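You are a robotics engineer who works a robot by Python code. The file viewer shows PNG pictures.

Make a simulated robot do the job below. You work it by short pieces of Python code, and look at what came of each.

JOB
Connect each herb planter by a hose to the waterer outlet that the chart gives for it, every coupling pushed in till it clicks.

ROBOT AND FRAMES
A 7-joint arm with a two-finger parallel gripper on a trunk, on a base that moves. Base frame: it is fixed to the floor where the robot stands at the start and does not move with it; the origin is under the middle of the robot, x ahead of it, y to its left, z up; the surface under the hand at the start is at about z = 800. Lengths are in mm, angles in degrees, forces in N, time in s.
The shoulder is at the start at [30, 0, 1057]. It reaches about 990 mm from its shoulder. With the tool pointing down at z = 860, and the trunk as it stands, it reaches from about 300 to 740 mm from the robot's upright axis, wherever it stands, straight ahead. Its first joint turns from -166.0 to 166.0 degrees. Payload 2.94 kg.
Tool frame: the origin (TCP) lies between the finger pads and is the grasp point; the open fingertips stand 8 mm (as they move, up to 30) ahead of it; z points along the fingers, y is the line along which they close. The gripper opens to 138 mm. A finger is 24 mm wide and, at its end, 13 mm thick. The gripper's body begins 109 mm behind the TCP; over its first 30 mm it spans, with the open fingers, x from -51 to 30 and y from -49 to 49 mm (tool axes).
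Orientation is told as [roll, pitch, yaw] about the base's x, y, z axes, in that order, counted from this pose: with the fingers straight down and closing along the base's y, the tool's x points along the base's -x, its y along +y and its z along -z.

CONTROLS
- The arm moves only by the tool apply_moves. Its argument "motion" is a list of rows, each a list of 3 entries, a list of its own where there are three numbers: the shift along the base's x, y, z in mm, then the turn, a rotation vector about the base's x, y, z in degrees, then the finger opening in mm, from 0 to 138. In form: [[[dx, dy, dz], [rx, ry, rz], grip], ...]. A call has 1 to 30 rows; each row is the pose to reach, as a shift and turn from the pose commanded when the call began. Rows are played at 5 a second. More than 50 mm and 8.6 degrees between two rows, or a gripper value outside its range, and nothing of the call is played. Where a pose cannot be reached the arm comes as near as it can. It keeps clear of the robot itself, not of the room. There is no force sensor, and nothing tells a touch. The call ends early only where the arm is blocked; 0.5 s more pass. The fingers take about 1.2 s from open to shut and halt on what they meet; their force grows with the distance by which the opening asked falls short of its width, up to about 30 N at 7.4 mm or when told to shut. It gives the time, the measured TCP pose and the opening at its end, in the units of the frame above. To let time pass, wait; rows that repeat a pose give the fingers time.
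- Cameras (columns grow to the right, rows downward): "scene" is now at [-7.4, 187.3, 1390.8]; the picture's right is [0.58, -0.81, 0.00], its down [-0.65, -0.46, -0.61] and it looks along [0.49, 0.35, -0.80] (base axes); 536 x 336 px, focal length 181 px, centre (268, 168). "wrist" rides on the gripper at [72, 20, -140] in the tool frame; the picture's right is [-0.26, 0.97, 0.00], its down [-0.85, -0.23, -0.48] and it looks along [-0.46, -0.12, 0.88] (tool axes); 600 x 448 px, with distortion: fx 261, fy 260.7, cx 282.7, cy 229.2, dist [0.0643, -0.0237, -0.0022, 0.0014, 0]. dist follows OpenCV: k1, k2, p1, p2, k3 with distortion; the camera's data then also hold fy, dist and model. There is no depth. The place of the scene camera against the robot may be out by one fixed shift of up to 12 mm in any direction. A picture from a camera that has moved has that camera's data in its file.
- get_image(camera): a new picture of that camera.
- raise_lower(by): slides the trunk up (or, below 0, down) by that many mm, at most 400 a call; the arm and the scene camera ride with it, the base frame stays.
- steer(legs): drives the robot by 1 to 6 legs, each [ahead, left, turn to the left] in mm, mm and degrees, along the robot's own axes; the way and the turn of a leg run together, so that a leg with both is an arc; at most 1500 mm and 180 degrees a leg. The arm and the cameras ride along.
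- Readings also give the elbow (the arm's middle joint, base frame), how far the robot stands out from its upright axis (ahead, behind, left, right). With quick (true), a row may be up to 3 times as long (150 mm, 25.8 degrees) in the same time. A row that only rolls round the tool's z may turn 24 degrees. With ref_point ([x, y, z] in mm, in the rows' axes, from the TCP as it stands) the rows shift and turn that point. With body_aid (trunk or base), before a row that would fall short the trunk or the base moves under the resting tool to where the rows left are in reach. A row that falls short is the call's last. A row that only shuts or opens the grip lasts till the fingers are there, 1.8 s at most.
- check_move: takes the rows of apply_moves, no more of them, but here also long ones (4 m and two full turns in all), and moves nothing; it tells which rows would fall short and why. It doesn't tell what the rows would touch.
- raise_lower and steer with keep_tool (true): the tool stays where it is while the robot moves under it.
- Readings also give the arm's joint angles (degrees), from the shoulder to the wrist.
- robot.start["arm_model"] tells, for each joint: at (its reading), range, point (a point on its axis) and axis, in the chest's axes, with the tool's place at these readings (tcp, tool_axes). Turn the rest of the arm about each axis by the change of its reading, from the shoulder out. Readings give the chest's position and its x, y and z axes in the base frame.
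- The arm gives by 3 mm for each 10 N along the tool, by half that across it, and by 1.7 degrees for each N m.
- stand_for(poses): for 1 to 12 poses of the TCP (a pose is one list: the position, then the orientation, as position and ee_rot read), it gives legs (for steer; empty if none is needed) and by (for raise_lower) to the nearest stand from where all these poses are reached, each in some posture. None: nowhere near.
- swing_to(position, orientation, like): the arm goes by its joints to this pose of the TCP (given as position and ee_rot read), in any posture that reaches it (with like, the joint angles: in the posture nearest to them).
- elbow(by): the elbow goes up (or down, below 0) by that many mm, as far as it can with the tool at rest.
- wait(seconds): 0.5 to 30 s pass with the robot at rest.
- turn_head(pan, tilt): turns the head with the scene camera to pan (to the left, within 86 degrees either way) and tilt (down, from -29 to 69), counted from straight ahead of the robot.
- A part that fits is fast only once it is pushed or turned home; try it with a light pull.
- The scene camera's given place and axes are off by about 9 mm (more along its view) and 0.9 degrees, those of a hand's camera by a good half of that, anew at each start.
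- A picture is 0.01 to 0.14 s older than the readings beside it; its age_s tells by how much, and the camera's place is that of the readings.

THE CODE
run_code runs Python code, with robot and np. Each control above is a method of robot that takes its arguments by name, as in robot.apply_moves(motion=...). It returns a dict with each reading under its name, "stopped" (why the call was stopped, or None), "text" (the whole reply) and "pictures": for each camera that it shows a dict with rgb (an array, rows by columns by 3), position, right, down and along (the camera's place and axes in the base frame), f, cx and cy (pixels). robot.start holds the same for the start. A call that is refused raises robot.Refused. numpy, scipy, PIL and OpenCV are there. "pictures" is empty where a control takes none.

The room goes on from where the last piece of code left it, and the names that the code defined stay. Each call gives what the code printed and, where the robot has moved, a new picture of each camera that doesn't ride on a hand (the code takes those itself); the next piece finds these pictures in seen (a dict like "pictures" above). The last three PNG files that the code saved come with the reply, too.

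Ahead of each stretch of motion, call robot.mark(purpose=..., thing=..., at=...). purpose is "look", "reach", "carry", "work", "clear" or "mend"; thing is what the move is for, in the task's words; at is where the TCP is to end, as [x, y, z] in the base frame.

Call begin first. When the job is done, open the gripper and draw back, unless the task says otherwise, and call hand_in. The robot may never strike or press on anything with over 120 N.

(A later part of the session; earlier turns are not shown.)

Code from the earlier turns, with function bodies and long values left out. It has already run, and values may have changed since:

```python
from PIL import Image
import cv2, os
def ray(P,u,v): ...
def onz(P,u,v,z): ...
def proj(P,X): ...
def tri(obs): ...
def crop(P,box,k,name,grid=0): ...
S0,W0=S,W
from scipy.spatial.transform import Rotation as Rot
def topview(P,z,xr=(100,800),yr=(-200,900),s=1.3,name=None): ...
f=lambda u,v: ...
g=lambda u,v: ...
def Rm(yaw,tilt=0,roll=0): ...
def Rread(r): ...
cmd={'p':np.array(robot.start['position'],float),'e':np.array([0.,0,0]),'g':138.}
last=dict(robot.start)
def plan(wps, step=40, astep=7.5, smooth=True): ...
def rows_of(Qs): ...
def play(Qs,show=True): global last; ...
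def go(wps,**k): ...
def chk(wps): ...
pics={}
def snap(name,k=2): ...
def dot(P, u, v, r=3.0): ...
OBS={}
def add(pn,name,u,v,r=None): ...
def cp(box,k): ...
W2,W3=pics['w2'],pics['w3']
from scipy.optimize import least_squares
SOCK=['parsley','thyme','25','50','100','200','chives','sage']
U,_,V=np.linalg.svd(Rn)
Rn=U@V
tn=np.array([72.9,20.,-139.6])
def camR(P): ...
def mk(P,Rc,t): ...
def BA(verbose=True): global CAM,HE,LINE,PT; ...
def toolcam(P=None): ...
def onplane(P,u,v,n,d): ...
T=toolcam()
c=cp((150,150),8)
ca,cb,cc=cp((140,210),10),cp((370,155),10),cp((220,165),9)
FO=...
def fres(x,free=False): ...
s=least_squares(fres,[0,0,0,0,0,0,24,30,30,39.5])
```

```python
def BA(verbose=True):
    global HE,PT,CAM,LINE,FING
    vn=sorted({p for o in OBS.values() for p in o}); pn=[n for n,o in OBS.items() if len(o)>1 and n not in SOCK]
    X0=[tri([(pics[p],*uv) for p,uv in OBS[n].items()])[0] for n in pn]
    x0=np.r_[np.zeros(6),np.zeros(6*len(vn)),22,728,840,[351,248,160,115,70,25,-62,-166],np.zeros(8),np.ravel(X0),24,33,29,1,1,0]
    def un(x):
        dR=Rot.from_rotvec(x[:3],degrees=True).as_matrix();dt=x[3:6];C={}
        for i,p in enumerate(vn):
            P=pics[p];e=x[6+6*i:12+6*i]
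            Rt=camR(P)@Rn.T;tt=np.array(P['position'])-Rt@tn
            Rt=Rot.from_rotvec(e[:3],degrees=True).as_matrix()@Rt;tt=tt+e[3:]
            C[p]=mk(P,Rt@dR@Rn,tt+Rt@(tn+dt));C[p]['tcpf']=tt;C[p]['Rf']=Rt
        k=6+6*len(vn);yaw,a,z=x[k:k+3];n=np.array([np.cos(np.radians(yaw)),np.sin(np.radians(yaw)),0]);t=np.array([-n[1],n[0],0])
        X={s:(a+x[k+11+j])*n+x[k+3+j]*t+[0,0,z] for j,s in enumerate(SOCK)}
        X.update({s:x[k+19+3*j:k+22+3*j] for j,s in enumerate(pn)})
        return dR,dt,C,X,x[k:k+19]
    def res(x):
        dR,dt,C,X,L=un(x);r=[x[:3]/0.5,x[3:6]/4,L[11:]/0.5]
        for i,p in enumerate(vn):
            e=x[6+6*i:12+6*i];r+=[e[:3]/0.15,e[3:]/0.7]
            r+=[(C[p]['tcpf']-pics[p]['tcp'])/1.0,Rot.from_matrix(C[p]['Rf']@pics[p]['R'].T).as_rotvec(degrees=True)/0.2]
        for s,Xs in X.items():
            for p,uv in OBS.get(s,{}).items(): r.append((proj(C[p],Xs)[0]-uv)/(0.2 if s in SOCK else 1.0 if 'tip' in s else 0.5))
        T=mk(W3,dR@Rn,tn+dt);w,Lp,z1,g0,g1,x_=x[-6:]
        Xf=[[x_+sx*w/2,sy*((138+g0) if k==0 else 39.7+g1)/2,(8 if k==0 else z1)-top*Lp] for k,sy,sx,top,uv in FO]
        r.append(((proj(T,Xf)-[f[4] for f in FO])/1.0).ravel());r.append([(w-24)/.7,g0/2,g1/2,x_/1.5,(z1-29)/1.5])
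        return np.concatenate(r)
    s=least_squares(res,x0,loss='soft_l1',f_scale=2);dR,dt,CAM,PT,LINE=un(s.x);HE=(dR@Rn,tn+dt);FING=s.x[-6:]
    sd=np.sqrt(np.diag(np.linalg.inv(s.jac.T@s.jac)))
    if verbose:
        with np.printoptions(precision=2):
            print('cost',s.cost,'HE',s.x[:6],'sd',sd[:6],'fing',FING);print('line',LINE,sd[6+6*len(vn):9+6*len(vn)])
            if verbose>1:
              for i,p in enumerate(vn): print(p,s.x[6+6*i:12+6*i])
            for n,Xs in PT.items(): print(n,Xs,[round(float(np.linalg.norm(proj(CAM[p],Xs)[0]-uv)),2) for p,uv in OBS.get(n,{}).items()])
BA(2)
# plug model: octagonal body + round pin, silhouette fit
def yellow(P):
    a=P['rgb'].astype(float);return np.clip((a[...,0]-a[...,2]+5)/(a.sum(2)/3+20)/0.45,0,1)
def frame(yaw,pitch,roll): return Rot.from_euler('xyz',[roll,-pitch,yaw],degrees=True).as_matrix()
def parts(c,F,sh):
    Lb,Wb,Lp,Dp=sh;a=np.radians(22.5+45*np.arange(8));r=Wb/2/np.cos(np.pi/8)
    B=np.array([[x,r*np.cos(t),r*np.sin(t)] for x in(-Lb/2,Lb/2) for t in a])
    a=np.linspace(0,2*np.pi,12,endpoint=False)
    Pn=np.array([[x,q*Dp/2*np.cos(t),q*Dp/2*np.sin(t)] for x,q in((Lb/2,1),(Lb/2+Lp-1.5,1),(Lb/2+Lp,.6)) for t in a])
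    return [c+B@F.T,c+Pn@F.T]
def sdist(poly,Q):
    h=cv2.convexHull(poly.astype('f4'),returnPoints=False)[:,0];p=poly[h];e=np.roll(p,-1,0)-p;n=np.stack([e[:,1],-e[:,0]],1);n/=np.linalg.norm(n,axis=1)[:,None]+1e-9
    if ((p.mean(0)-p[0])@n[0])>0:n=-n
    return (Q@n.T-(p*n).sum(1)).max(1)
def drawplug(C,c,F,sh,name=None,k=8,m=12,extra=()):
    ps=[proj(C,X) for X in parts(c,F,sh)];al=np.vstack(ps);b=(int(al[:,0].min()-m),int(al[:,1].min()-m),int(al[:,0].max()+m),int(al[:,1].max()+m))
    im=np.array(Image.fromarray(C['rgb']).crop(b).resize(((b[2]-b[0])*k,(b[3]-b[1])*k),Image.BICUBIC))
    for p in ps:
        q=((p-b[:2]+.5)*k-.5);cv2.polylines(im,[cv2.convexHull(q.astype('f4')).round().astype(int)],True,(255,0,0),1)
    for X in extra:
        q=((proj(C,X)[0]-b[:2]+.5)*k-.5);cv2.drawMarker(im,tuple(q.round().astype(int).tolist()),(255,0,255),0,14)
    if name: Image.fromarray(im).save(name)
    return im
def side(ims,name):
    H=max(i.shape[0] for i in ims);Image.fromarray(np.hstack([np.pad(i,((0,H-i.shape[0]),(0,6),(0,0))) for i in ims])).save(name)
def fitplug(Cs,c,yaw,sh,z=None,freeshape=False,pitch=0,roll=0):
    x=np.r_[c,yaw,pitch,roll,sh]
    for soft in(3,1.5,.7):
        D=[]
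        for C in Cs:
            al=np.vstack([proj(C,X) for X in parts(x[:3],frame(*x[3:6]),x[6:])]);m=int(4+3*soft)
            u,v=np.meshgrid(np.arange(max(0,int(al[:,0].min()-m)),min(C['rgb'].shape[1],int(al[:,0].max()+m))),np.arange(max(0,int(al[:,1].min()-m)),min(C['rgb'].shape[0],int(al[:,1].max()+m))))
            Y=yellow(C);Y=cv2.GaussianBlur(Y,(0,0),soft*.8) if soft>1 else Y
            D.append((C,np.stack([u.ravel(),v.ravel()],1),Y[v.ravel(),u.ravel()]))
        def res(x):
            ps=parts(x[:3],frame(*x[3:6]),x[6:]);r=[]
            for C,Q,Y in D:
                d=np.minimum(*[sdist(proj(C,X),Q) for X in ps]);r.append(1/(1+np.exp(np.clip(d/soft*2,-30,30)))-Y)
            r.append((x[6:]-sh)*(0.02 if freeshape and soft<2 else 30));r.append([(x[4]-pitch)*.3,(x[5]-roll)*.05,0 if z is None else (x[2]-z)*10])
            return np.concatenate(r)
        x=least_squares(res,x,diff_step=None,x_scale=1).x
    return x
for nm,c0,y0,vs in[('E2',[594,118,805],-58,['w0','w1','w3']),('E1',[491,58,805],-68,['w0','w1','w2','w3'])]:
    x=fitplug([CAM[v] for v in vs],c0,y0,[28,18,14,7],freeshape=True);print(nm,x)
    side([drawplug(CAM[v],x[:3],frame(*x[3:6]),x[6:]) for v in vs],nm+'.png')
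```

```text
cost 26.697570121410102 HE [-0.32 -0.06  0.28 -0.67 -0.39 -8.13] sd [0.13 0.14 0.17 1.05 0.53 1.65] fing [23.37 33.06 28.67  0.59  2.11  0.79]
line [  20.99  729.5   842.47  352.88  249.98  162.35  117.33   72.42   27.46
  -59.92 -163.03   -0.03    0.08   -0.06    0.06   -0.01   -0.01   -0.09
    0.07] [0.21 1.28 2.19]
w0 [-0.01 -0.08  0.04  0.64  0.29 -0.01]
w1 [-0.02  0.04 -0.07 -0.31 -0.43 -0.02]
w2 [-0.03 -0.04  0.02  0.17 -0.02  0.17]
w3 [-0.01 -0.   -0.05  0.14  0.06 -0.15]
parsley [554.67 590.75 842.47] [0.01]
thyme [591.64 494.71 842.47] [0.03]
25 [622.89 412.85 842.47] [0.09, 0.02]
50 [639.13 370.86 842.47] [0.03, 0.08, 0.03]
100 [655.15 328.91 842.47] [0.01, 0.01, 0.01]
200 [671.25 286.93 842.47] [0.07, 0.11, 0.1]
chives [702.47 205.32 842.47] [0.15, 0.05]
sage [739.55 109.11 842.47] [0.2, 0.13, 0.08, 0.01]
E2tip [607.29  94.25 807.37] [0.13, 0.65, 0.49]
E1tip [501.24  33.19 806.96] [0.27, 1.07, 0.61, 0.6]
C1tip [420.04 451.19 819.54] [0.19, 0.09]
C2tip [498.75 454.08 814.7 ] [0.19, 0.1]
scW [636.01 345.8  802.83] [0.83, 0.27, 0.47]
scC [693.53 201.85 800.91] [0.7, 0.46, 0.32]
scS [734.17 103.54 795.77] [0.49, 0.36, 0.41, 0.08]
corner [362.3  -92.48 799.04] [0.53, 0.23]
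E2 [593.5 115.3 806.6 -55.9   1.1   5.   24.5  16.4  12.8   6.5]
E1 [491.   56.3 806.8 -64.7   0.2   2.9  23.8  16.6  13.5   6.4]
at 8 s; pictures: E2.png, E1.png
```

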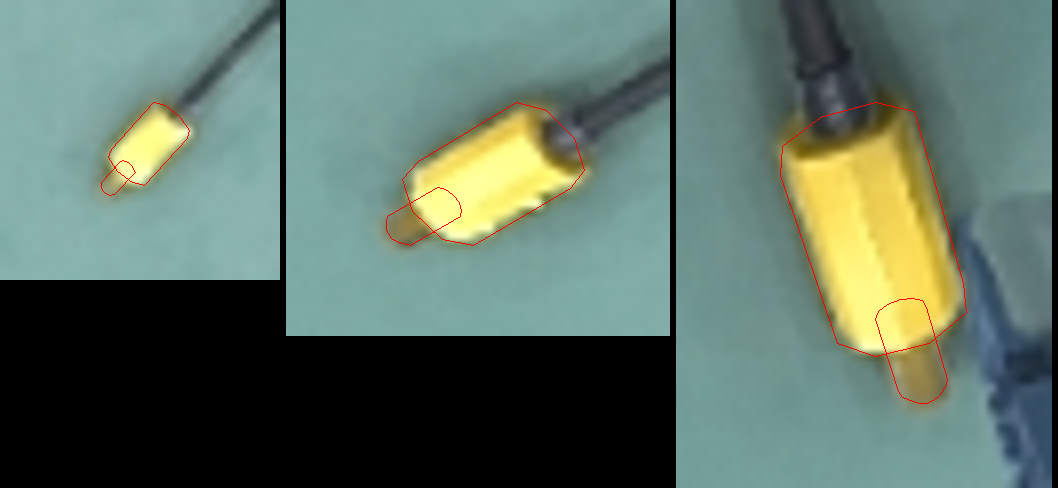

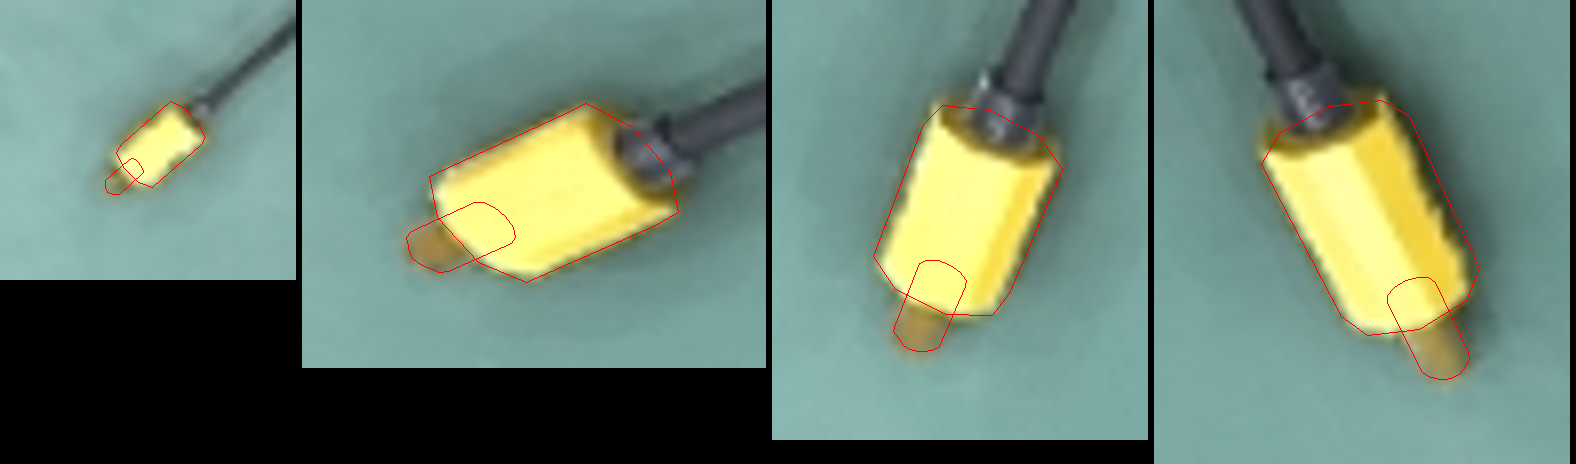

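```python
def grom(c,F,sh):
    a=np.linspace(0,2*np.pi,12,endpoint=False)
    return c+np.array([[x,5*np.cos(t),5*np.sin(t)] for x in(-sh[0]/2,-sh[0]/2-12) for t in a])@F.T
def yellow(P):
    a=P['rgb'].astype(float);return np.clip((a[...,0]-a[...,2]+22)/(a.sum(2)/3+20)/0.72,0,1)
def fitplug(Cs,c,yaw,sh,z=None,freeshape=False,pitch=0,roll=0):
    x=np.r_[c,yaw,pitch,roll,sh]
    for soft in(3,1.5,.7,.7):
        D=[]
        for C in Cs:
            al=np.vstack([proj(C,X) for X in parts(x[:3],frame(*x[3:6]),x[6:])]);m=int(4+3*soft)
            u,v=np.meshgrid(np.arange(max(0,int(al[:,0].min()-m)),min(C['rgb'].shape[1],int(al[:,0].max()+m))),np.arange(max(0,int(al[:,1].min()-m)),min(C['rgb'].shape[0],int(al[:,1].max()+m))))
            Y=yellow(C);Y=cv2.GaussianBlur(Y,(0,0),soft*.8) if soft>1 else Y
            Q=np.stack([u.ravel(),v.ravel()],1)
            if soft<1: Q=Q[sdist(proj(C,grom(x[:3],frame(*x[3:6]),x[6:])),Q)>0.7]
            D.append((C,Q,Y[Q[:,1],Q[:,0]]))
        def res(x):
            ps=parts(x[:3],frame(*x[3:6]),x[6:]);r=[]
            for C,Q,Y in D:
                d=np.minimum(*[sdist(proj(C,X),Q) for X in ps]);r.append(1/(1+np.exp(np.clip(d/soft*2,-30,30)))-Y)
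            r.append((x[6:]-sh)*(0.02 if freeshape and soft<1 else 30));r.append([(x[4]-pitch)*.3,(x[5]-roll)*.05,0 if z is None else (x[2]-z)*10])
            return np.concatenate(r)
        x=least_squares(res,x).x
    return x
PL={}
for nm,c0,y0,vs in[('E2',[594,118,805],-58,['w1','w3']),('E1',[491,58,805],-68,['w1','w2','w3'])]:
    x=fitplug([CAM[v] for v in vs],c0,y0,[26,16,13,6],freeshape=True);print(nm,x);PL[nm]=x
    side([drawplug(CAM[v],x[:3],frame(*x[3:6]),x[6:]) for v in vs],nm+'.png')
yawF=LINE[0];nF=np.array([np.cos(np.radians(yawF)),np.sin(np.radians(yawF)),0]);tF=np.array([-nF[1],nF[0],0]);aF=LINE[1]
X=onplane(CAM['w2'],412,271,nF,aF);print('waterer top front corner',X,X@tF)
for v,uv in[('w2',(460,282)),('w2',(560,228)),('w1',(300,314)),('w0',(370,267))]:
    Y=onz(CAM[v],*uv,X[2]);print('tank foot',v,Y@nF-aF,Y@tF)
for a in(20,30,40):print(a,onplane(CAM['w2'],570,372,nF,aF+a))
```

```text
E2 [593.  116.1 806.5 -55.8  -0.4   6.9  27.1  16.2  13.3   6.1]
E1 [490.6  57.3 806.3 -65.   -0.7 -13.6  26.4  16.3  13.7   6.4]
waterer top front corner [680.3 263.4 927.3] 2.263305987767253
tank foot w2 57.33851307893019 21.54183664101457
tank foot w2 57.22572257447962 111.6789785573773
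tank foot w1 60.417662040597065 75.67577067895381
tank foot w0 63.42500830653478 96.39968543981637
20 [ 682.5  313.4 1032.9]
30 [ 692.2  316.1 1030.4]
40 [ 701.9  318.8 1028. ]
at 8 s; pictures: E2.png, E1.png
```

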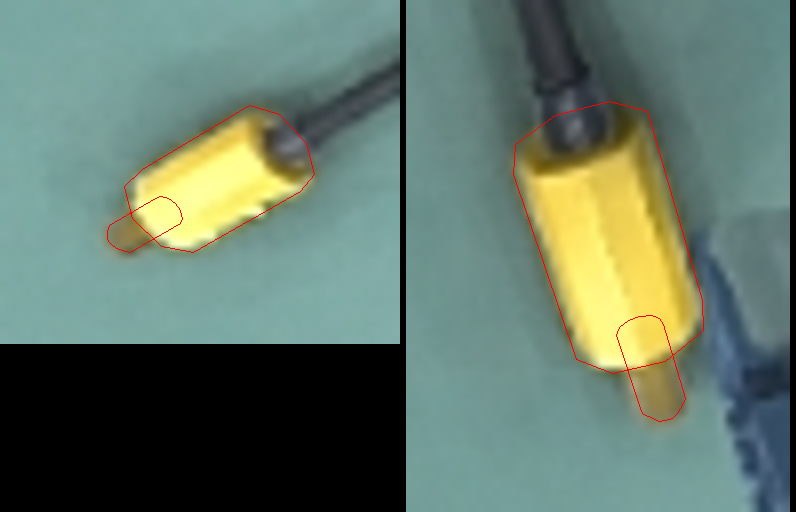

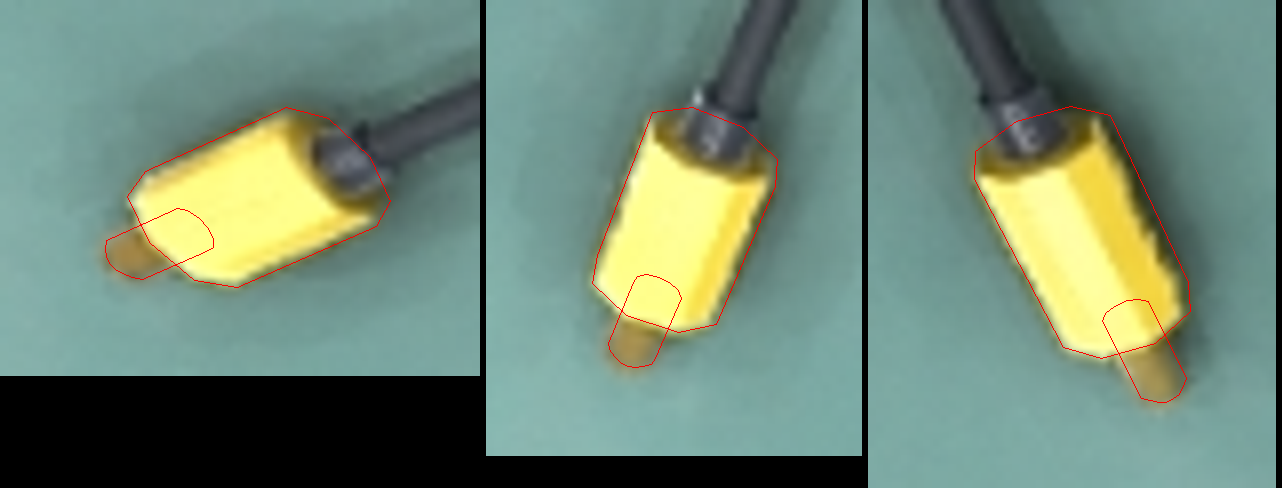

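```python
off=[CAM[v]['tcpf']-pics[v]['cmd']['p'] for v in('w1','w2','w3')];print(np.array(off))
cmd['p']=cmd['p']+np.mean(off,0)
for v in('w1','w2','w3'): pics[v]['cmd']['p']=pics[v]['cmd']['p']+np.mean(off,0)
TILT=8;SH=np.array([26.8,16.2,13.5,6.2]);ZP=806.5
def grasp_pose(c,yaw,zt=831.7):
    R=Rm(yaw,TILT);k=(zt-ZP+3*np.sin(np.radians(TILT)))/np.cos(np.radians(TILT))
    p=np.array([c[0],c[1],ZP])-R@np.array([-3,0,k]);return p
def cal(P):
    Rt=camR(P)@Rn.T;tt=np.array(P['position'])-Rt@tn
    Q=mk(P,Rt@HE[0],tt+Rt@HE[1]);Q['tcpf']=tt;Q['Rf']=Rt;return Q
x=PL['E2'];p=grasp_pose(x[:3],x[3]);print(p)
go([(p+[0,0,28],(x[3],TILT),36),(p+[0,0,8],(x[3],TILT),36),(p,(x[3],TILT),36)],step=25)
P=snap('w4',0);crop(P,(200,140,380,280),7,'a.png')
C=cal(P);print(C['tcpf']-cmd['p'])
y=fitplug([C],x[:3],x[3],SH,z=ZP);print(y);drawplug(C,y[:3],frame(*y[3:6]),SH,'b.png');print(C['Rf'].T@(y[:3]-C['tcpf']))
```

```text
[[-1.4  0.3 -0. ]
 [-1.3 -0.7 -0.2]
 [-2.  -0.6  0.3]]
[589.3 121.5 831.7]
t 9.9 pos [589.8, 120.0, 831.6] err [ 0.5 -1.5 -0.1] rot [0.0, -8.0, -55.9] open 35.9 J [-28.9, 44.1, -19.3, 87.3, 7.7, 47.8, 65.9] chest [-0.3, 0.6, 1057.2]
[-1.4 -0.9 -0.5]
[592.7 117.2 806.5 -55.9   1.3  16.5  26.8  16.2  13.5   6.2]
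[-2.1  2.  25.3]
at 10 s; pictures: scene, a.png, b.png
```

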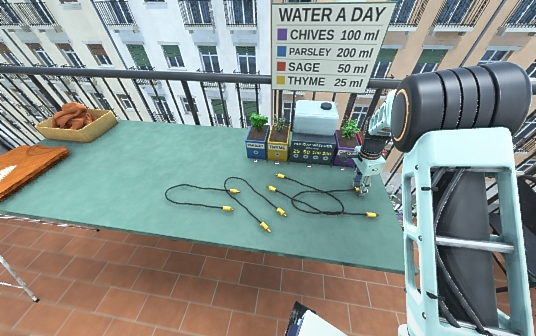

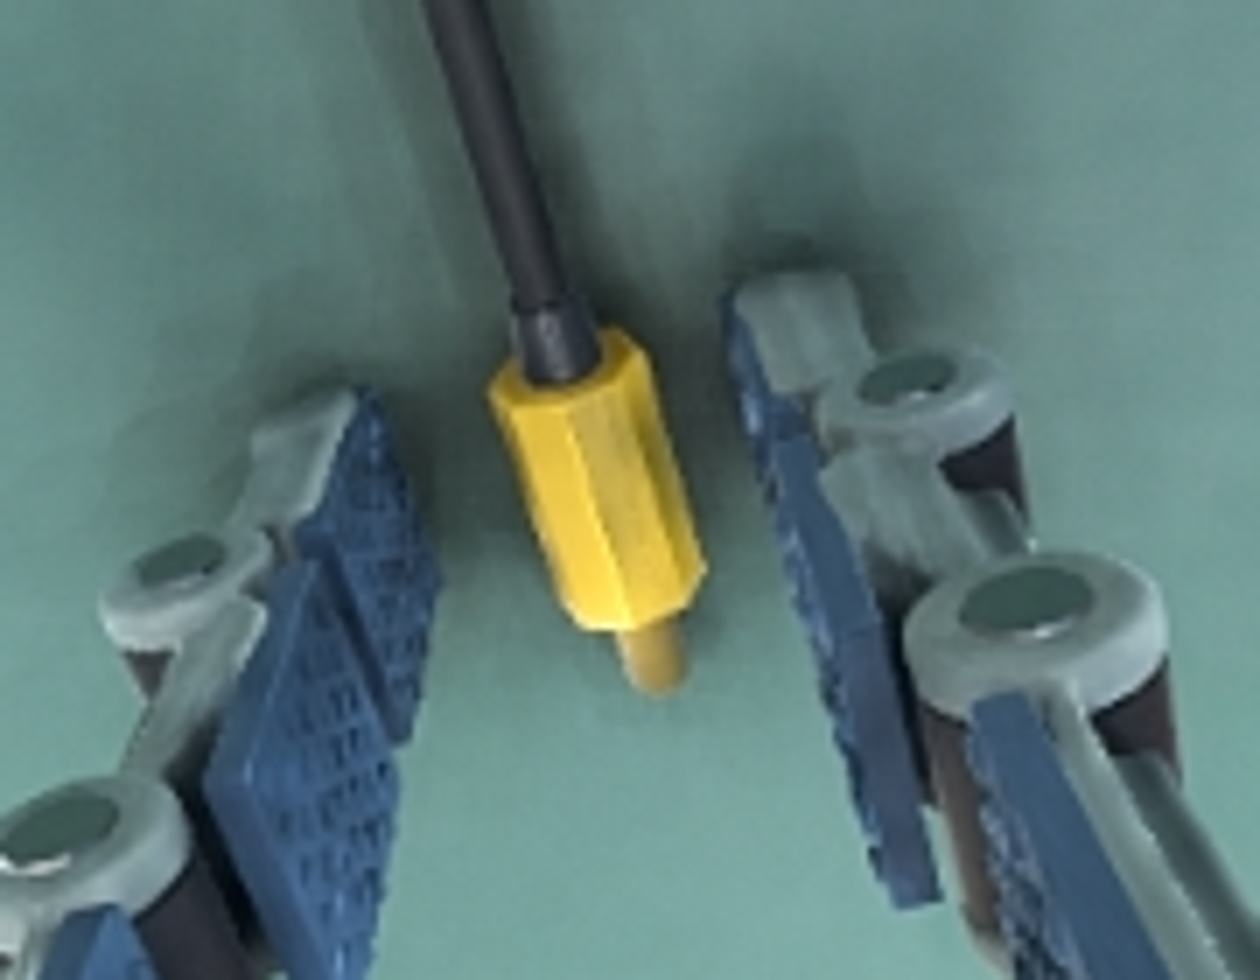

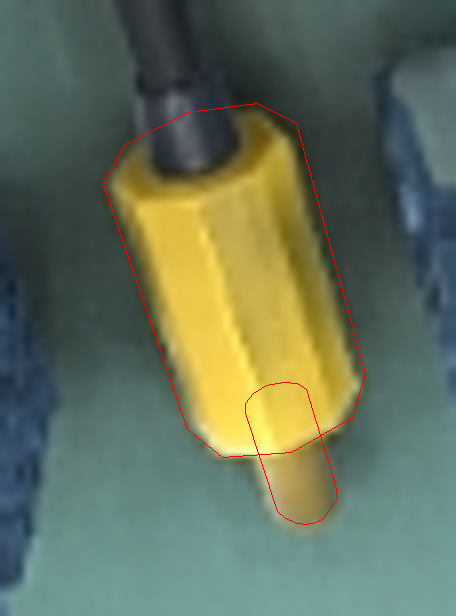

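```python
def grip(g): return play([np.r_[cmd['p'],cmd['e'],g]])
grip(0)
P=snap('w5',0);crop(P,(200,140,380,280),7,'a.png')
```

```text
t 10.7 pos [589.8, 120.0, 831.6] err [ 0.5 -1.5 -0.1] rot [0.0, -8.0, -55.9] open 16.0 J [-28.9, 44.1, -19.3, 87.3, 7.7, 47.8, 65.9] chest [-0.3, 0.6, 1057.2]
at 11 s; pictures: scene, a.png
```

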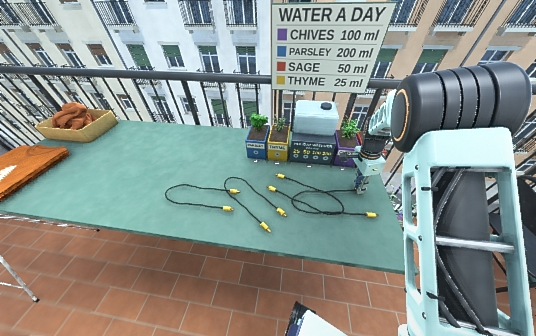

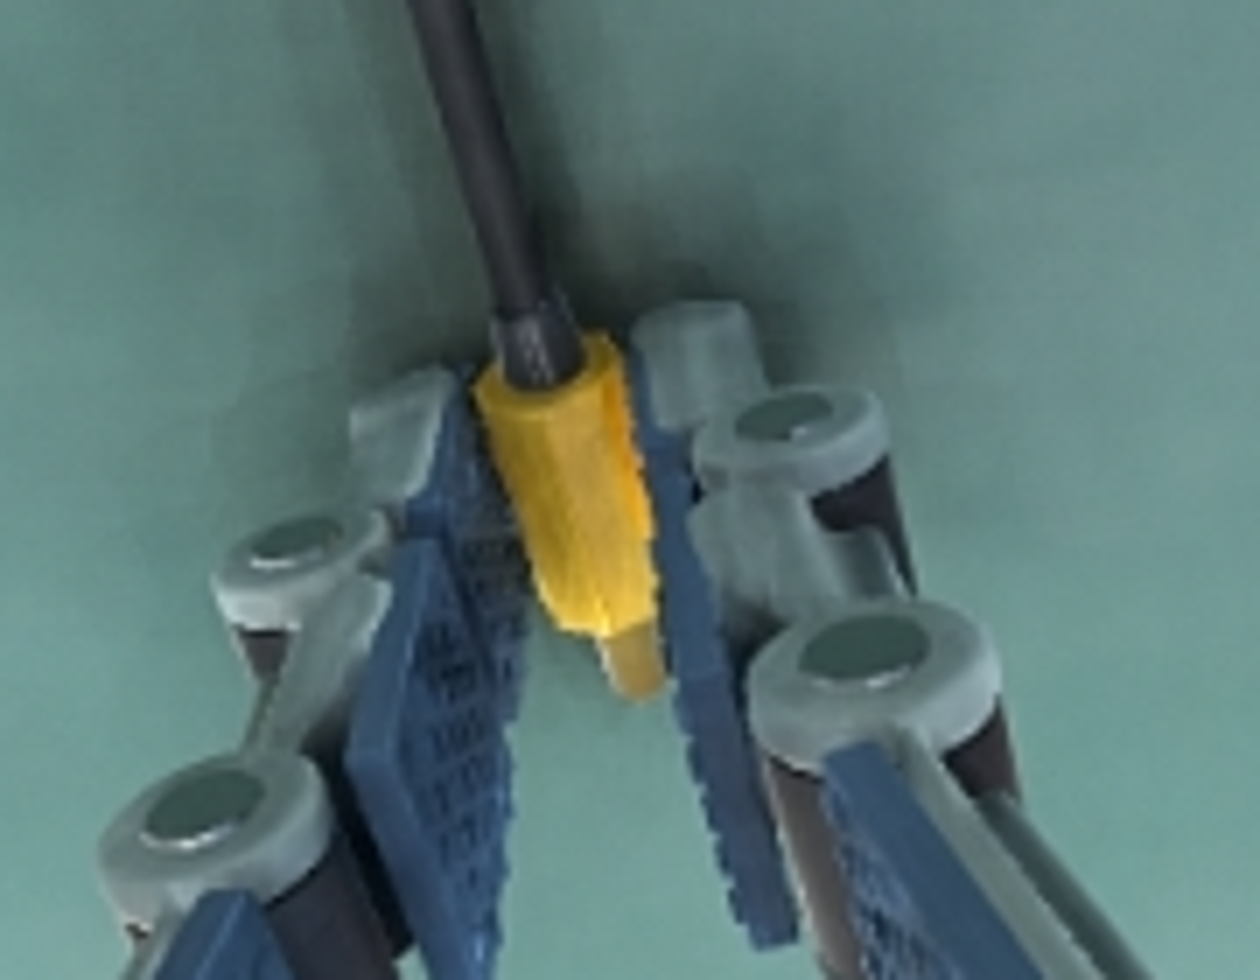

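```python
DIR=np.array([-np.cos(np.radians(TILT)),0,np.sin(np.radians(TILT))])
def hand_frame(pitch=0,roll=0,yaw=0): return Rm(0,TILT).T@frame(yaw,pitch,roll)
def fit_inhand(P,zc,c0=(-2.5,0,25.3),verbose=True):
    # plug pose in the tool frame; zc = its depth below the TCP (vertical), known from the table
    T=mk(P,HE[0],HE[1]);Y=yellow(P);a=P['rgb'].astype(float)
    x=np.r_[c0,0,0,0.]
    edge=proj(T,[[12,8.5,29],[-12,8.5,-45]]);e=edge[1]-edge[0];nn=np.array([e[1],-e[0]])/np.linalg.norm(e)
    for soft in(1.5,.7,.7):
        F=hand_frame(*x[3:]);al=np.vstack([proj(T,X) for X in parts(x[:3],F,SH)]);m=6
        u,v=np.meshgrid(np.arange(int(al[:,0].min()-m),int(al[:,0].max()+m)),np.arange(int(al[:,1].min()-m),int(al[:,1].max()+m)))
        Q=np.stack([u.ravel(),v.ravel()],1);Q=Q[sdist(proj(T,grom(x[:3],F,SH)),Q)>0.7]
        # hidden by the near finger: right of the line through its pad edge
        p0,p1=np.array([289.,190.]),np.array([295.2,237.]);e=p1-p0;nn=np.array([e[1],-e[0]])/np.linalg.norm(e)
        Q=Q[(Q-p0)@nn<-1.0];Yq=Y[Q[:,1],Q[:,0]]
        def res(x):
            ps=parts(x[:3],hand_frame(*x[3:]),SH);d=np.minimum(*[sdist(proj(T,X),Q) for X in ps])
            return np.r_[1/(1+np.exp(np.clip(d/soft*2,-30,30)))-Yq,(-(Rm(0,TILT)@x[:3])[2]-zc)*10,x[3]*.3,x[4]*.1,x[5]*.3]
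        x=least_squares(res,x).x
    tip=x[:3]+hand_frame(*x[3:])[:,0]*(SH[0]/2+SH[2])
    if verbose: print('inhand',x,'tip',tip)
    return x,tip,drawplug(T,x[:3],hand_frame(*x[3:]),SH)
ZC=831.4-ZP
h5,tip5,im5=fit_inhand(pics['w5'],ZC)
def ins_pose(sock,tip,gap,d=(0,0)):
    return PT[sock]-nF*gap+tF*d[0]+np.array([0,0,d[1]])-Rm(yawF,TILT)@tip
pre=ins_pose('100',tip5,10);print(pre)
robot.mark(purpose='carry',thing='hose coupling to the 100 ml outlet',at=pre.tolist())
p0=cmd['p'].copy();y0=cmd['e'][0]
go([(p0+[0,0,25],(y0,TILT),0),(p0+[-5,25,55],(y0+12,TILT),0),(pre-nF*30+[0,0,18]-tF*20,(yawF-5,TILT),0),(pre-nF*10,(yawF,TILT),0),(pre,(yawF,TILT),0)],step=32,astep=7.5)
P=snap('w6');crop(P,(200,160,380,300),7,'a.png')
h6,tip6,im6=fit_inhand(P,ZC);side([im5,im6],'b.png')
```

```text
inhand [-1.9 -0.1 25.4  2.5  0.1 -0.2] tip [-28.7  -0.2  28. ]
[615.6 313.9 866.2]
t 13.6 pos [615.4, 313.2, 865.8] err [-0.2 -0.7 -0.4] rot [0.1, -8.0, 20.9] open 16.0 J [-27.2, 50.3, 2.3, 66.3, -3.2, 55.5, 9.3] chest [-0.5, 0.5, 1057.2]
inhand [-2.9 -0.3 25.5  1.9 -5.3 -1. ] tip [-29.6  -0.7  28.4]
at 14 s; pictures: scene, w6.png, a.png, b.png
```

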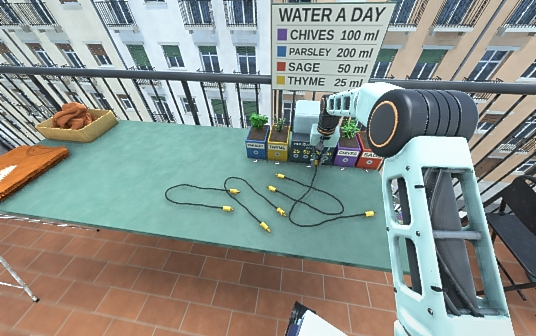

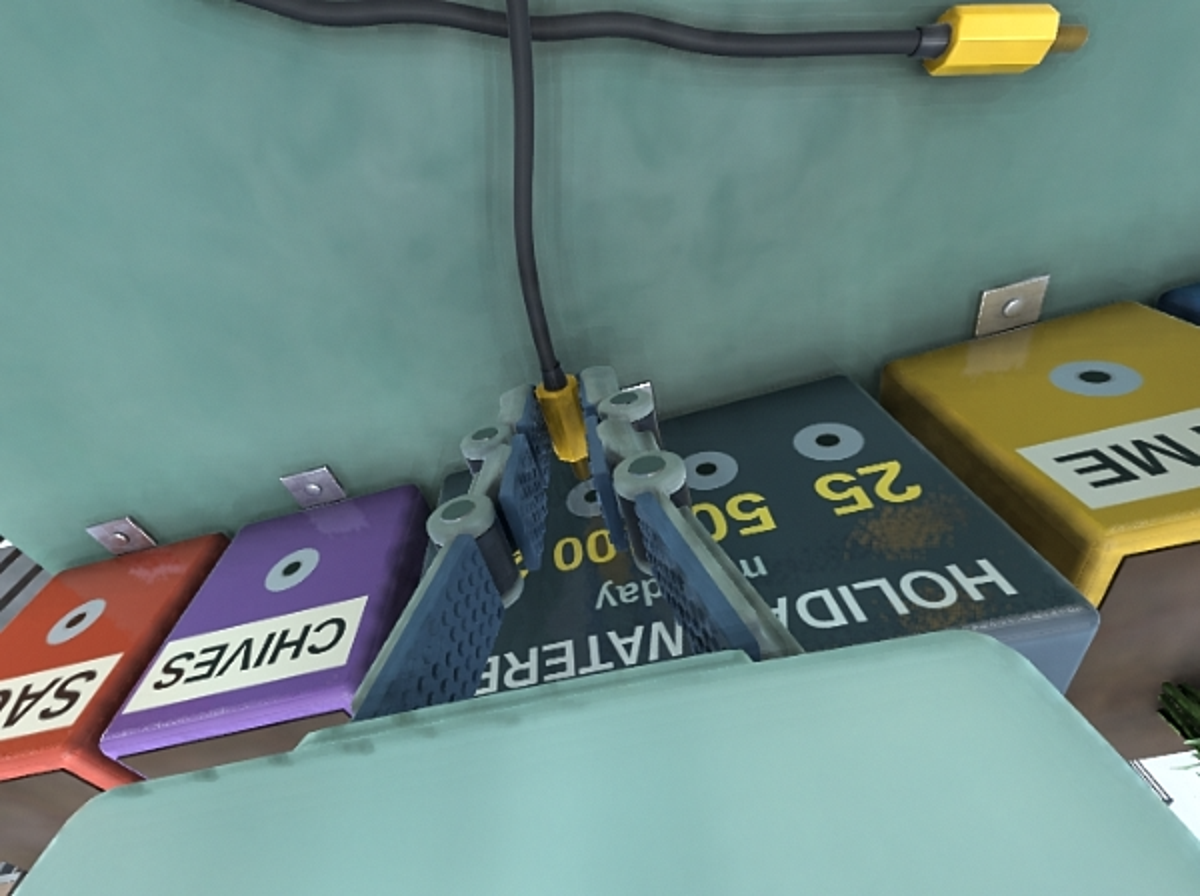

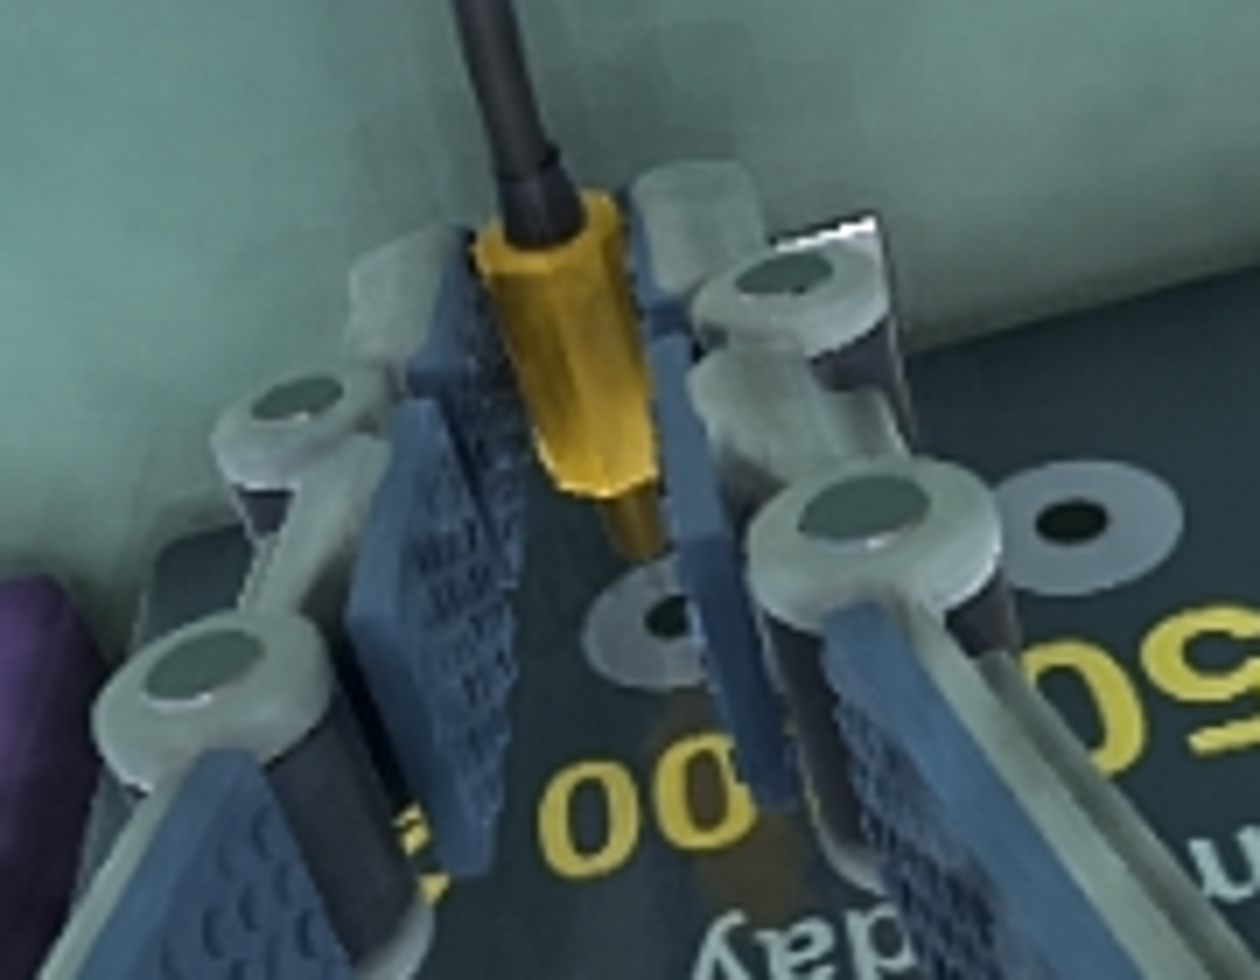

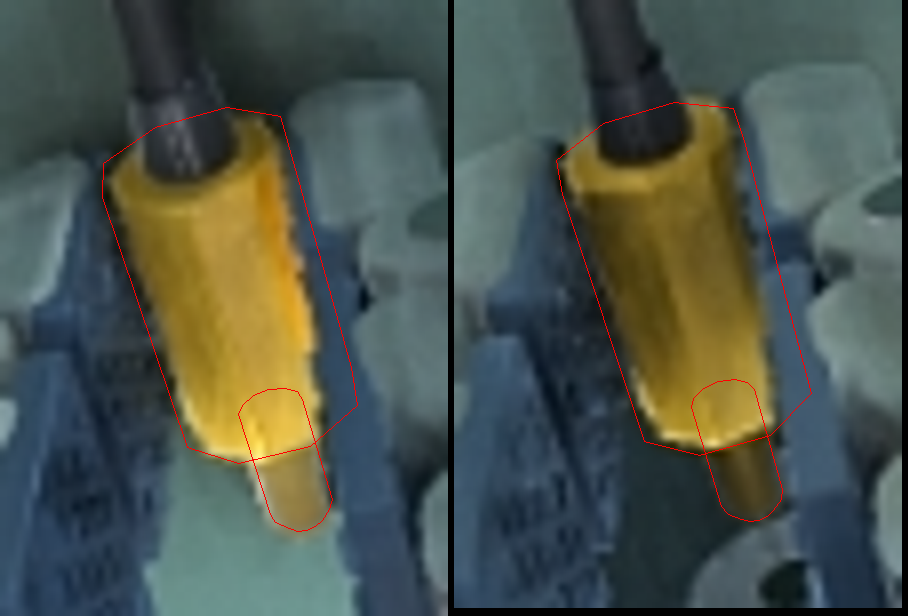

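```python
def autosock(pn,names):
    C=cal(pics[pn])
    for n in names:
        uv=proj(C,PT[n])[0];r=np.linalg.norm(proj(C,PT[n]+tF*7)[0]-uv)
        got=add(pn,n,*uv,r=r);print(n,uv,np.array(got),round(r,1))
autosock('w6',['thyme','25','50','chives','sage'])
add('w6','scC',157.3,244.3);add('w6','scS',60.5,268)
def upd():
    global yawF,nF,tF,aF
    yawF=LINE[0];nF=np.array([np.cos(np.radians(yawF)),np.sin(np.radians(yawF)),0]);tF=np.array([-nF[1],nF[0],0]);aF=LINE[1]
BA();upd()
h5,tip5,im5=fit_inhand(pics['w5'],ZC)
def offs(pn,sock,tip):
    C=CAM[pn];d=PT[sock]-(C['tcpf']+C['Rf']@tip);o=np.array([d@nF,d@tF,d[2]]);print('socket - tip (in,left,up)',o,'tcp-cmd',C['tcpf']-pics[pn]['cmd']['p'],Rot.from_matrix(C['Rf']@Rm(yawF,TILT).T).as_rotvec(degrees=True));return o
o=offs('w6','100',tip5)
C=CAM['w6'];F=C['Rf']@hand_frame(*h5[3:])
drawplug(C,C['tcpf']+C['Rf']@h5[:3],F,SH,'a.png',k=10,m=22,extra=[PT['100'],C['tcpf']+C['Rf']@tip5+nF*o[0]]);
```

```text
thyme [545.  189.4] [547. 188.] 11.7
25 [412.3 220.8] [413.3 219.7] 10.1
50 [351.9 235.3] [352.6 234.1] 9.3
chives [145.5 284.8] [145.5 283.8] 7.8
sage [ 37.5 311. ] [ 37.6 309.8] 7.2
cost 28.69136593627568 HE [-0.32 -0.01  0.21 -0.68 -0.48 -8.32] sd [0.1  0.12 0.14 0.78 0.42 1.62] fing [23.37 33.12 28.68  0.67  2.14  0.81]
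line [  21.06  728.93  842.85  352.01  249.26  161.75  116.8    71.93   27.03
  -60.39 -163.19   -0.04    0.06   -0.01    0.03   -0.01   -0.01   -0.03
    0.02] [0.18 0.87 1.81]
parsley [553.68 590.45 842.85] [0.01]
thyme [590.7  494.6  842.85] [0.04, 0.01]
25 [622.08 412.91 842.85] [0.08, 0.02, 0.03]
50 [638.28 370.97 842.85] [0.02, 0.1, 0.02, 0.04]
100 [654.37 329.09 842.85] [0.0, 0.01, 0.01]
200 [670.5  287.18 842.85] [0.07, 0.11, 0.1]
chives [701.9  205.6  842.85] [0.11, 0.05, 0.02]
sage [738.89 109.69 842.85] [0.21, 0.14, 0.08, 0.02, 0.03]
E2tip [607.08  94.5  807.55] [0.17, 0.66, 0.49]
E1tip [501.15  33.29 807.15] [0.3, 1.1, 0.65, 0.57]
C1tip [419.51 451.23 819.43] [0.17, 0.08]
C2tip [498.18 454.14 814.69] [0.16, 0.08]
scW [635.22 345.94 803.25] [0.84, 0.28, 0.47]
scC [694.69 201.87 799.05] [0.78, 0.47, 0.24, 0.08]
scS [730.67 105.6  799.43] [0.35, 0.58, 0.5, 0.22, 0.12]
corner [362.3  -92.57 799.16] [0.53, 0.23]
inhand [-1.9 -0.1 25.4  2.5  0.1 -0.1] tip [-28.7  -0.2  28. ]
socket - tip (in,left,up) [10.5  1.2  0.7] tcp-cmd [-0.7 -1.2 -0.4] [ 0.2  0.1 -0.1]
at 14 s; pictures: a.png
```

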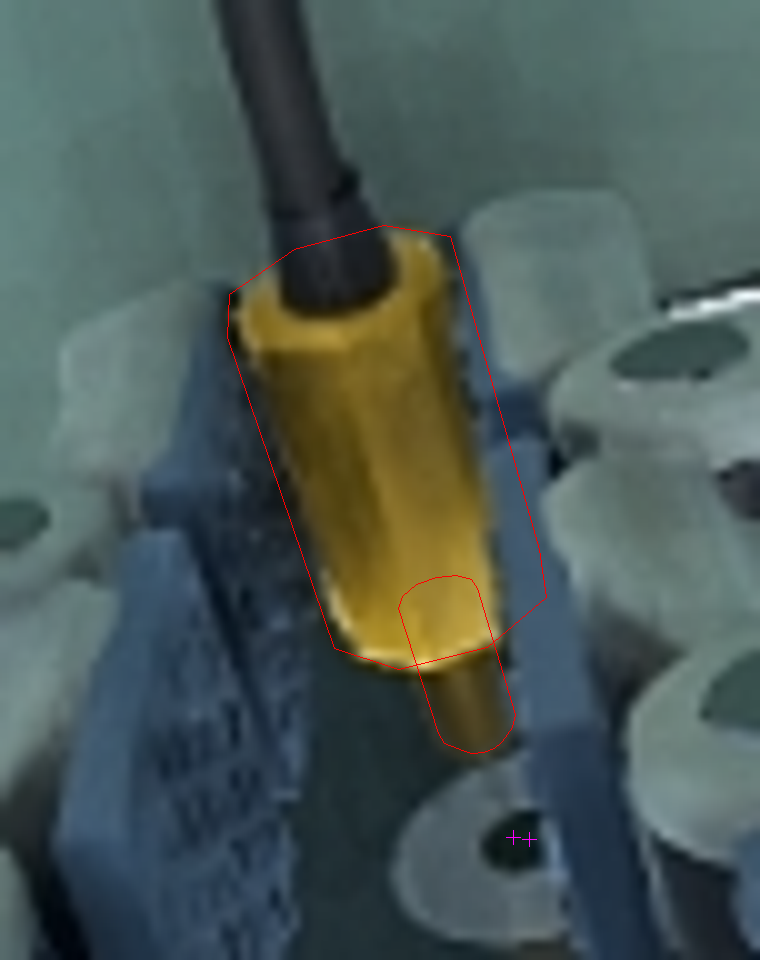

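```python
E=lambda:(yawF,TILT,0)
def line(pts,g=None): return play([np.r_[p,E(),cmd['g'] if g is None else g] for p in pts])
def ferr(P):
    C=cal(P);d=(C['tcpf']+P['tcp'])/2-P['cmd']['p'];return np.array([d@nF,d@tF,d[2]])
base=cmd['p']+tF*1.1+[0,0,1.3]+nF*o[0]   # pin tip at the face
robot.mark(purpose='work',thing='hose coupling into the 100 ml outlet',at=(base+nF*13.5).tolist())
line([base-nF*6,base-nF*2,base+nF*1,base+nF*4,base+nF*7])
P=snap('w7',0);crop(P,(230,170,350,290),8,'a.png');print(ferr(pics['w6']),ferr(P))
```

```text
t 15.0 pos [630.5, 320.4, 868.8] err [-1.  -0.8  1.3] rot [-0.2, -7.9, 20.9] open 16.0 J [-27.5, 53.4, 2.2, 59.9, -3.4, 59.0, 9.2] chest [-0.6, 0.5, 1057.2]
[-1.1 -0.7 -0.4] [-2.2 -0.3  1.6]
at 15 s; pictures: scene, a.png
```

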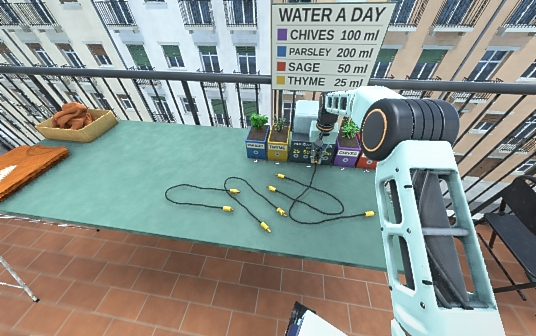

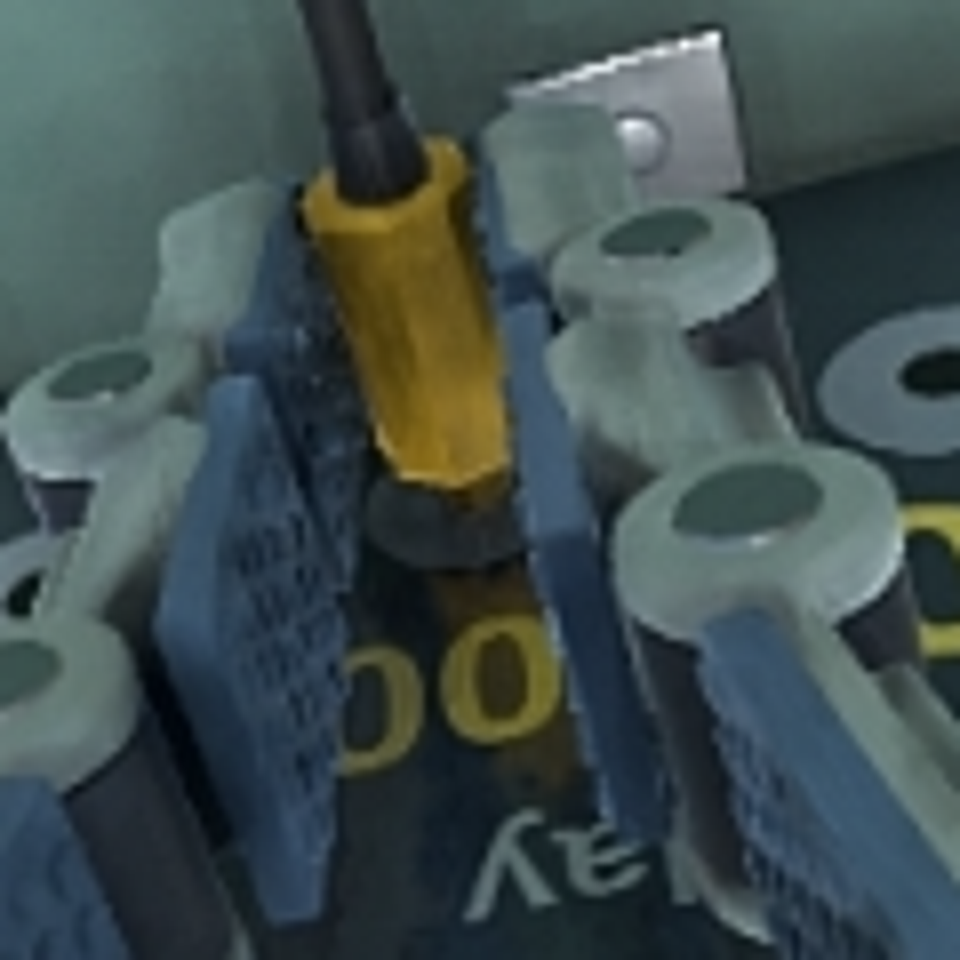

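```python
def locate(P,names,verbose=False):
    C=cal(P);ob={}
    for n in names:
        uv=proj(C,PT[n])[0]
        if not(8<uv[0]<592 and 8<uv[1]<440): continue
        r=np.linalg.norm(proj(C,PT[n]+tF*7)[0]-uv);g=np.array(dot(P,*uv,r))
        if np.linalg.norm(g-uv)<5: ob[n]=g
    def cam(e):
        Rt=Rot.from_rotvec(e[:3],degrees=True).as_matrix()@C['Rf'];tt=C['tcpf']+e[3:]
        Q=mk(P,Rt@HE[0],tt+Rt@HE[1]);Q['tcpf']=tt;Q['Rf']=Rt;return Q
    def res(e):
        Q=cam(e);return np.r_[np.concatenate([(proj(Q,PT[n])[0]-g)/.2 for n,g in ob.items()]+[[]]),e[:3]/.17,e[3:]/.7,(Q['tcpf']-P['tcp'])/.9,Rot.from_matrix(Q['Rf']@P['R'].T).as_rotvec(degrees=True)/.2]
    s=least_squares(res,np.zeros(6),loss='soft_l1',f_scale=2)
    if verbose: print(list(ob),'px res',s.fun[:2*len(ob)]*.2)
    return cam(s.x)
def state(P,sock,tip,names):
    C=locate(P,names,True);d=PT[sock]-(C['tcpf']+C['Rf']@tip);o=np.array([d@nF,d@tF,d[2]]);e=C['tcpf']-P['cmd']['p']
    print('socket-tip(in,left,up)',o,'tcp-cmd',np.array([e@nF,e@tF,e[2]]),'rot',Rot.from_matrix(C['Rf']@Rm(yawF,TILT).T).as_rotvec(degrees=True));return o
tipE=h5[:3]+DIR*(SH[0]/2+SH[2])
NB=['thyme','25','chives','sage']
state(pics['w6'],'100',tipE,NB);state(pics['w7'],'100',tipE,NB)
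line([base+nF*10,base+nF*13,base+nF*15,base+nF*17])
P=snap('w8',0);crop(P,(230,170,350,290),8,'a.png');state(P,'100',tipE,NB);
```

```text
['thyme', '25', 'chives', 'sage'] px res [ 0.  0. -0. -0. -0. -0.  0.  0.]
socket-tip(in,left,up) [10.5  1.1  1.9] tcp-cmd [-1.1 -0.9 -0.4] rot [ 0.2  0.1 -0.1]
['thyme', '25', 'chives', 'sage'] px res [ 0.   0.  -0.1 -0.  -0.  -0.   0.1  0. ]
socket-tip(in,left,up) [-5.7 -0.3 -0.9] tcp-cmd [-2.4 -0.4  1.3] rot [-0.2  0.2 -0. ]
t 16.1 pos [636.3, 322.9, 868.9] err [-4.5 -1.9  1.4] rot [-0.2, -7.4, 21.0] open 16.0 J [-27.5, 55.5, 2.2, 55.9, -3.4, 61.5, 9.0] chest [-1.6, -1.8, 1057.9]
['thyme', '25', 'chives', 'sage'] px res [ 0.   0.  -0.1 -0.  -0.  -0.  -0.  -0. ]
socket-tip(in,left,up) [-12.5  -0.3  -0.8] tcp-cmd [-5.3 -0.4  1.4] rot [-0.4  0.6 -0.1]
at 16 s; pictures: scene, a.png
```

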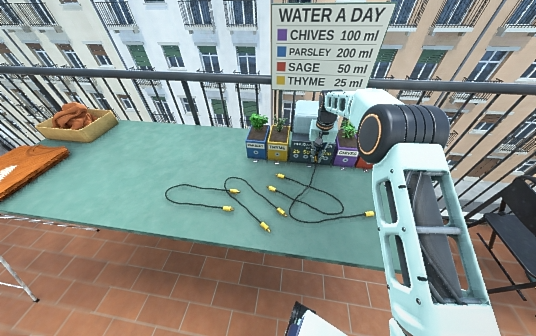

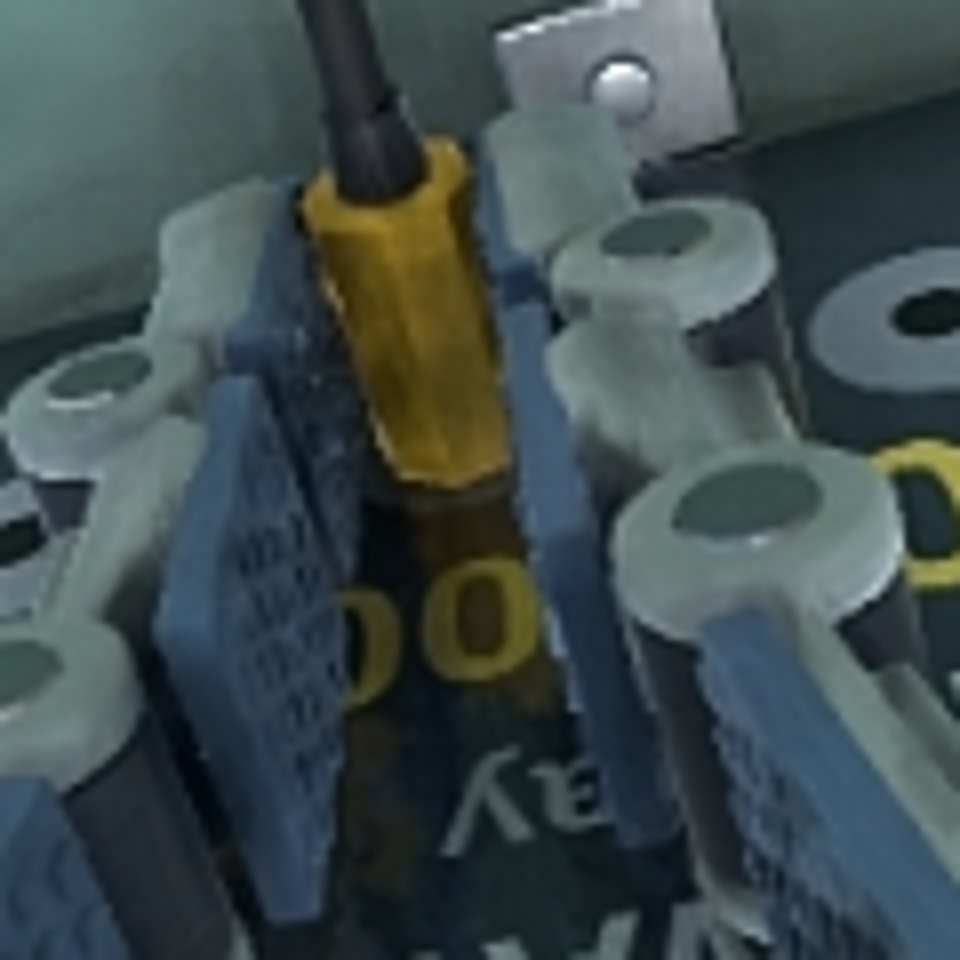

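```python
line([base+nF*19]);print(last['robot x, y, heading'])
P=snap('w9',0);a=crop(P,(250,170,330,260),8,'a.png');state(P,'100',tipE,NB);
line([base+nF*15,base+nF*12.5,base+nF*10.5]);print(last['robot x, y, heading'])
P=snap('w10',0);b=crop(P,(250,170,330,260),8,'a.png');state(P,'100',tipE,NB);
side([np.array(a),np.array(b)],'a.png')
```

```text
t 16.5 pos [636.3, 322.9, 869.0] err [-6.4 -2.6  1.5] rot [-0.2, -7.1, 20.9] open 16.0 J [-27.5, 55.7, 2.2, 55.4, -3.4, 61.9, 9.0] chest [-2.0, -1.9, 1057.9]
[-1.5, 1.9, -0.0]
['thyme', '25', 'chives', 'sage'] px res [ 0. -0. -0. -0. -0. -0. -0. -0.]
socket-tip(in,left,up) [-12.5  -0.3  -0.7] tcp-cmd [-7.2 -0.4  1.5] rot [-0.5  0.8 -0.1]
t 17.3 pos [636.0, 322.7, 868.5] err [1.2 0.2 1. ] rot [0.0, -8.3, 21.0] open 16.0 J [-27.5, 54.2, 2.2, 58.4, -3.4, 59.3, 9.1] chest [0.6, 0.7, 1057.2]
[-1.3, 2.0, -0.0]
['thyme', '25', 'chives', 'sage'] px res [ 0.  -0.  -0.1 -0.  -0.  -0.  -0.  -0. ]
socket-tip(in,left,up) [-12.5  -0.3  -0.9] tcp-cmd [ 0.8 -0.4  1. ] rot [ 0.  -0.3 -0.1]
at 17 s; pictures: scene, a.png
```

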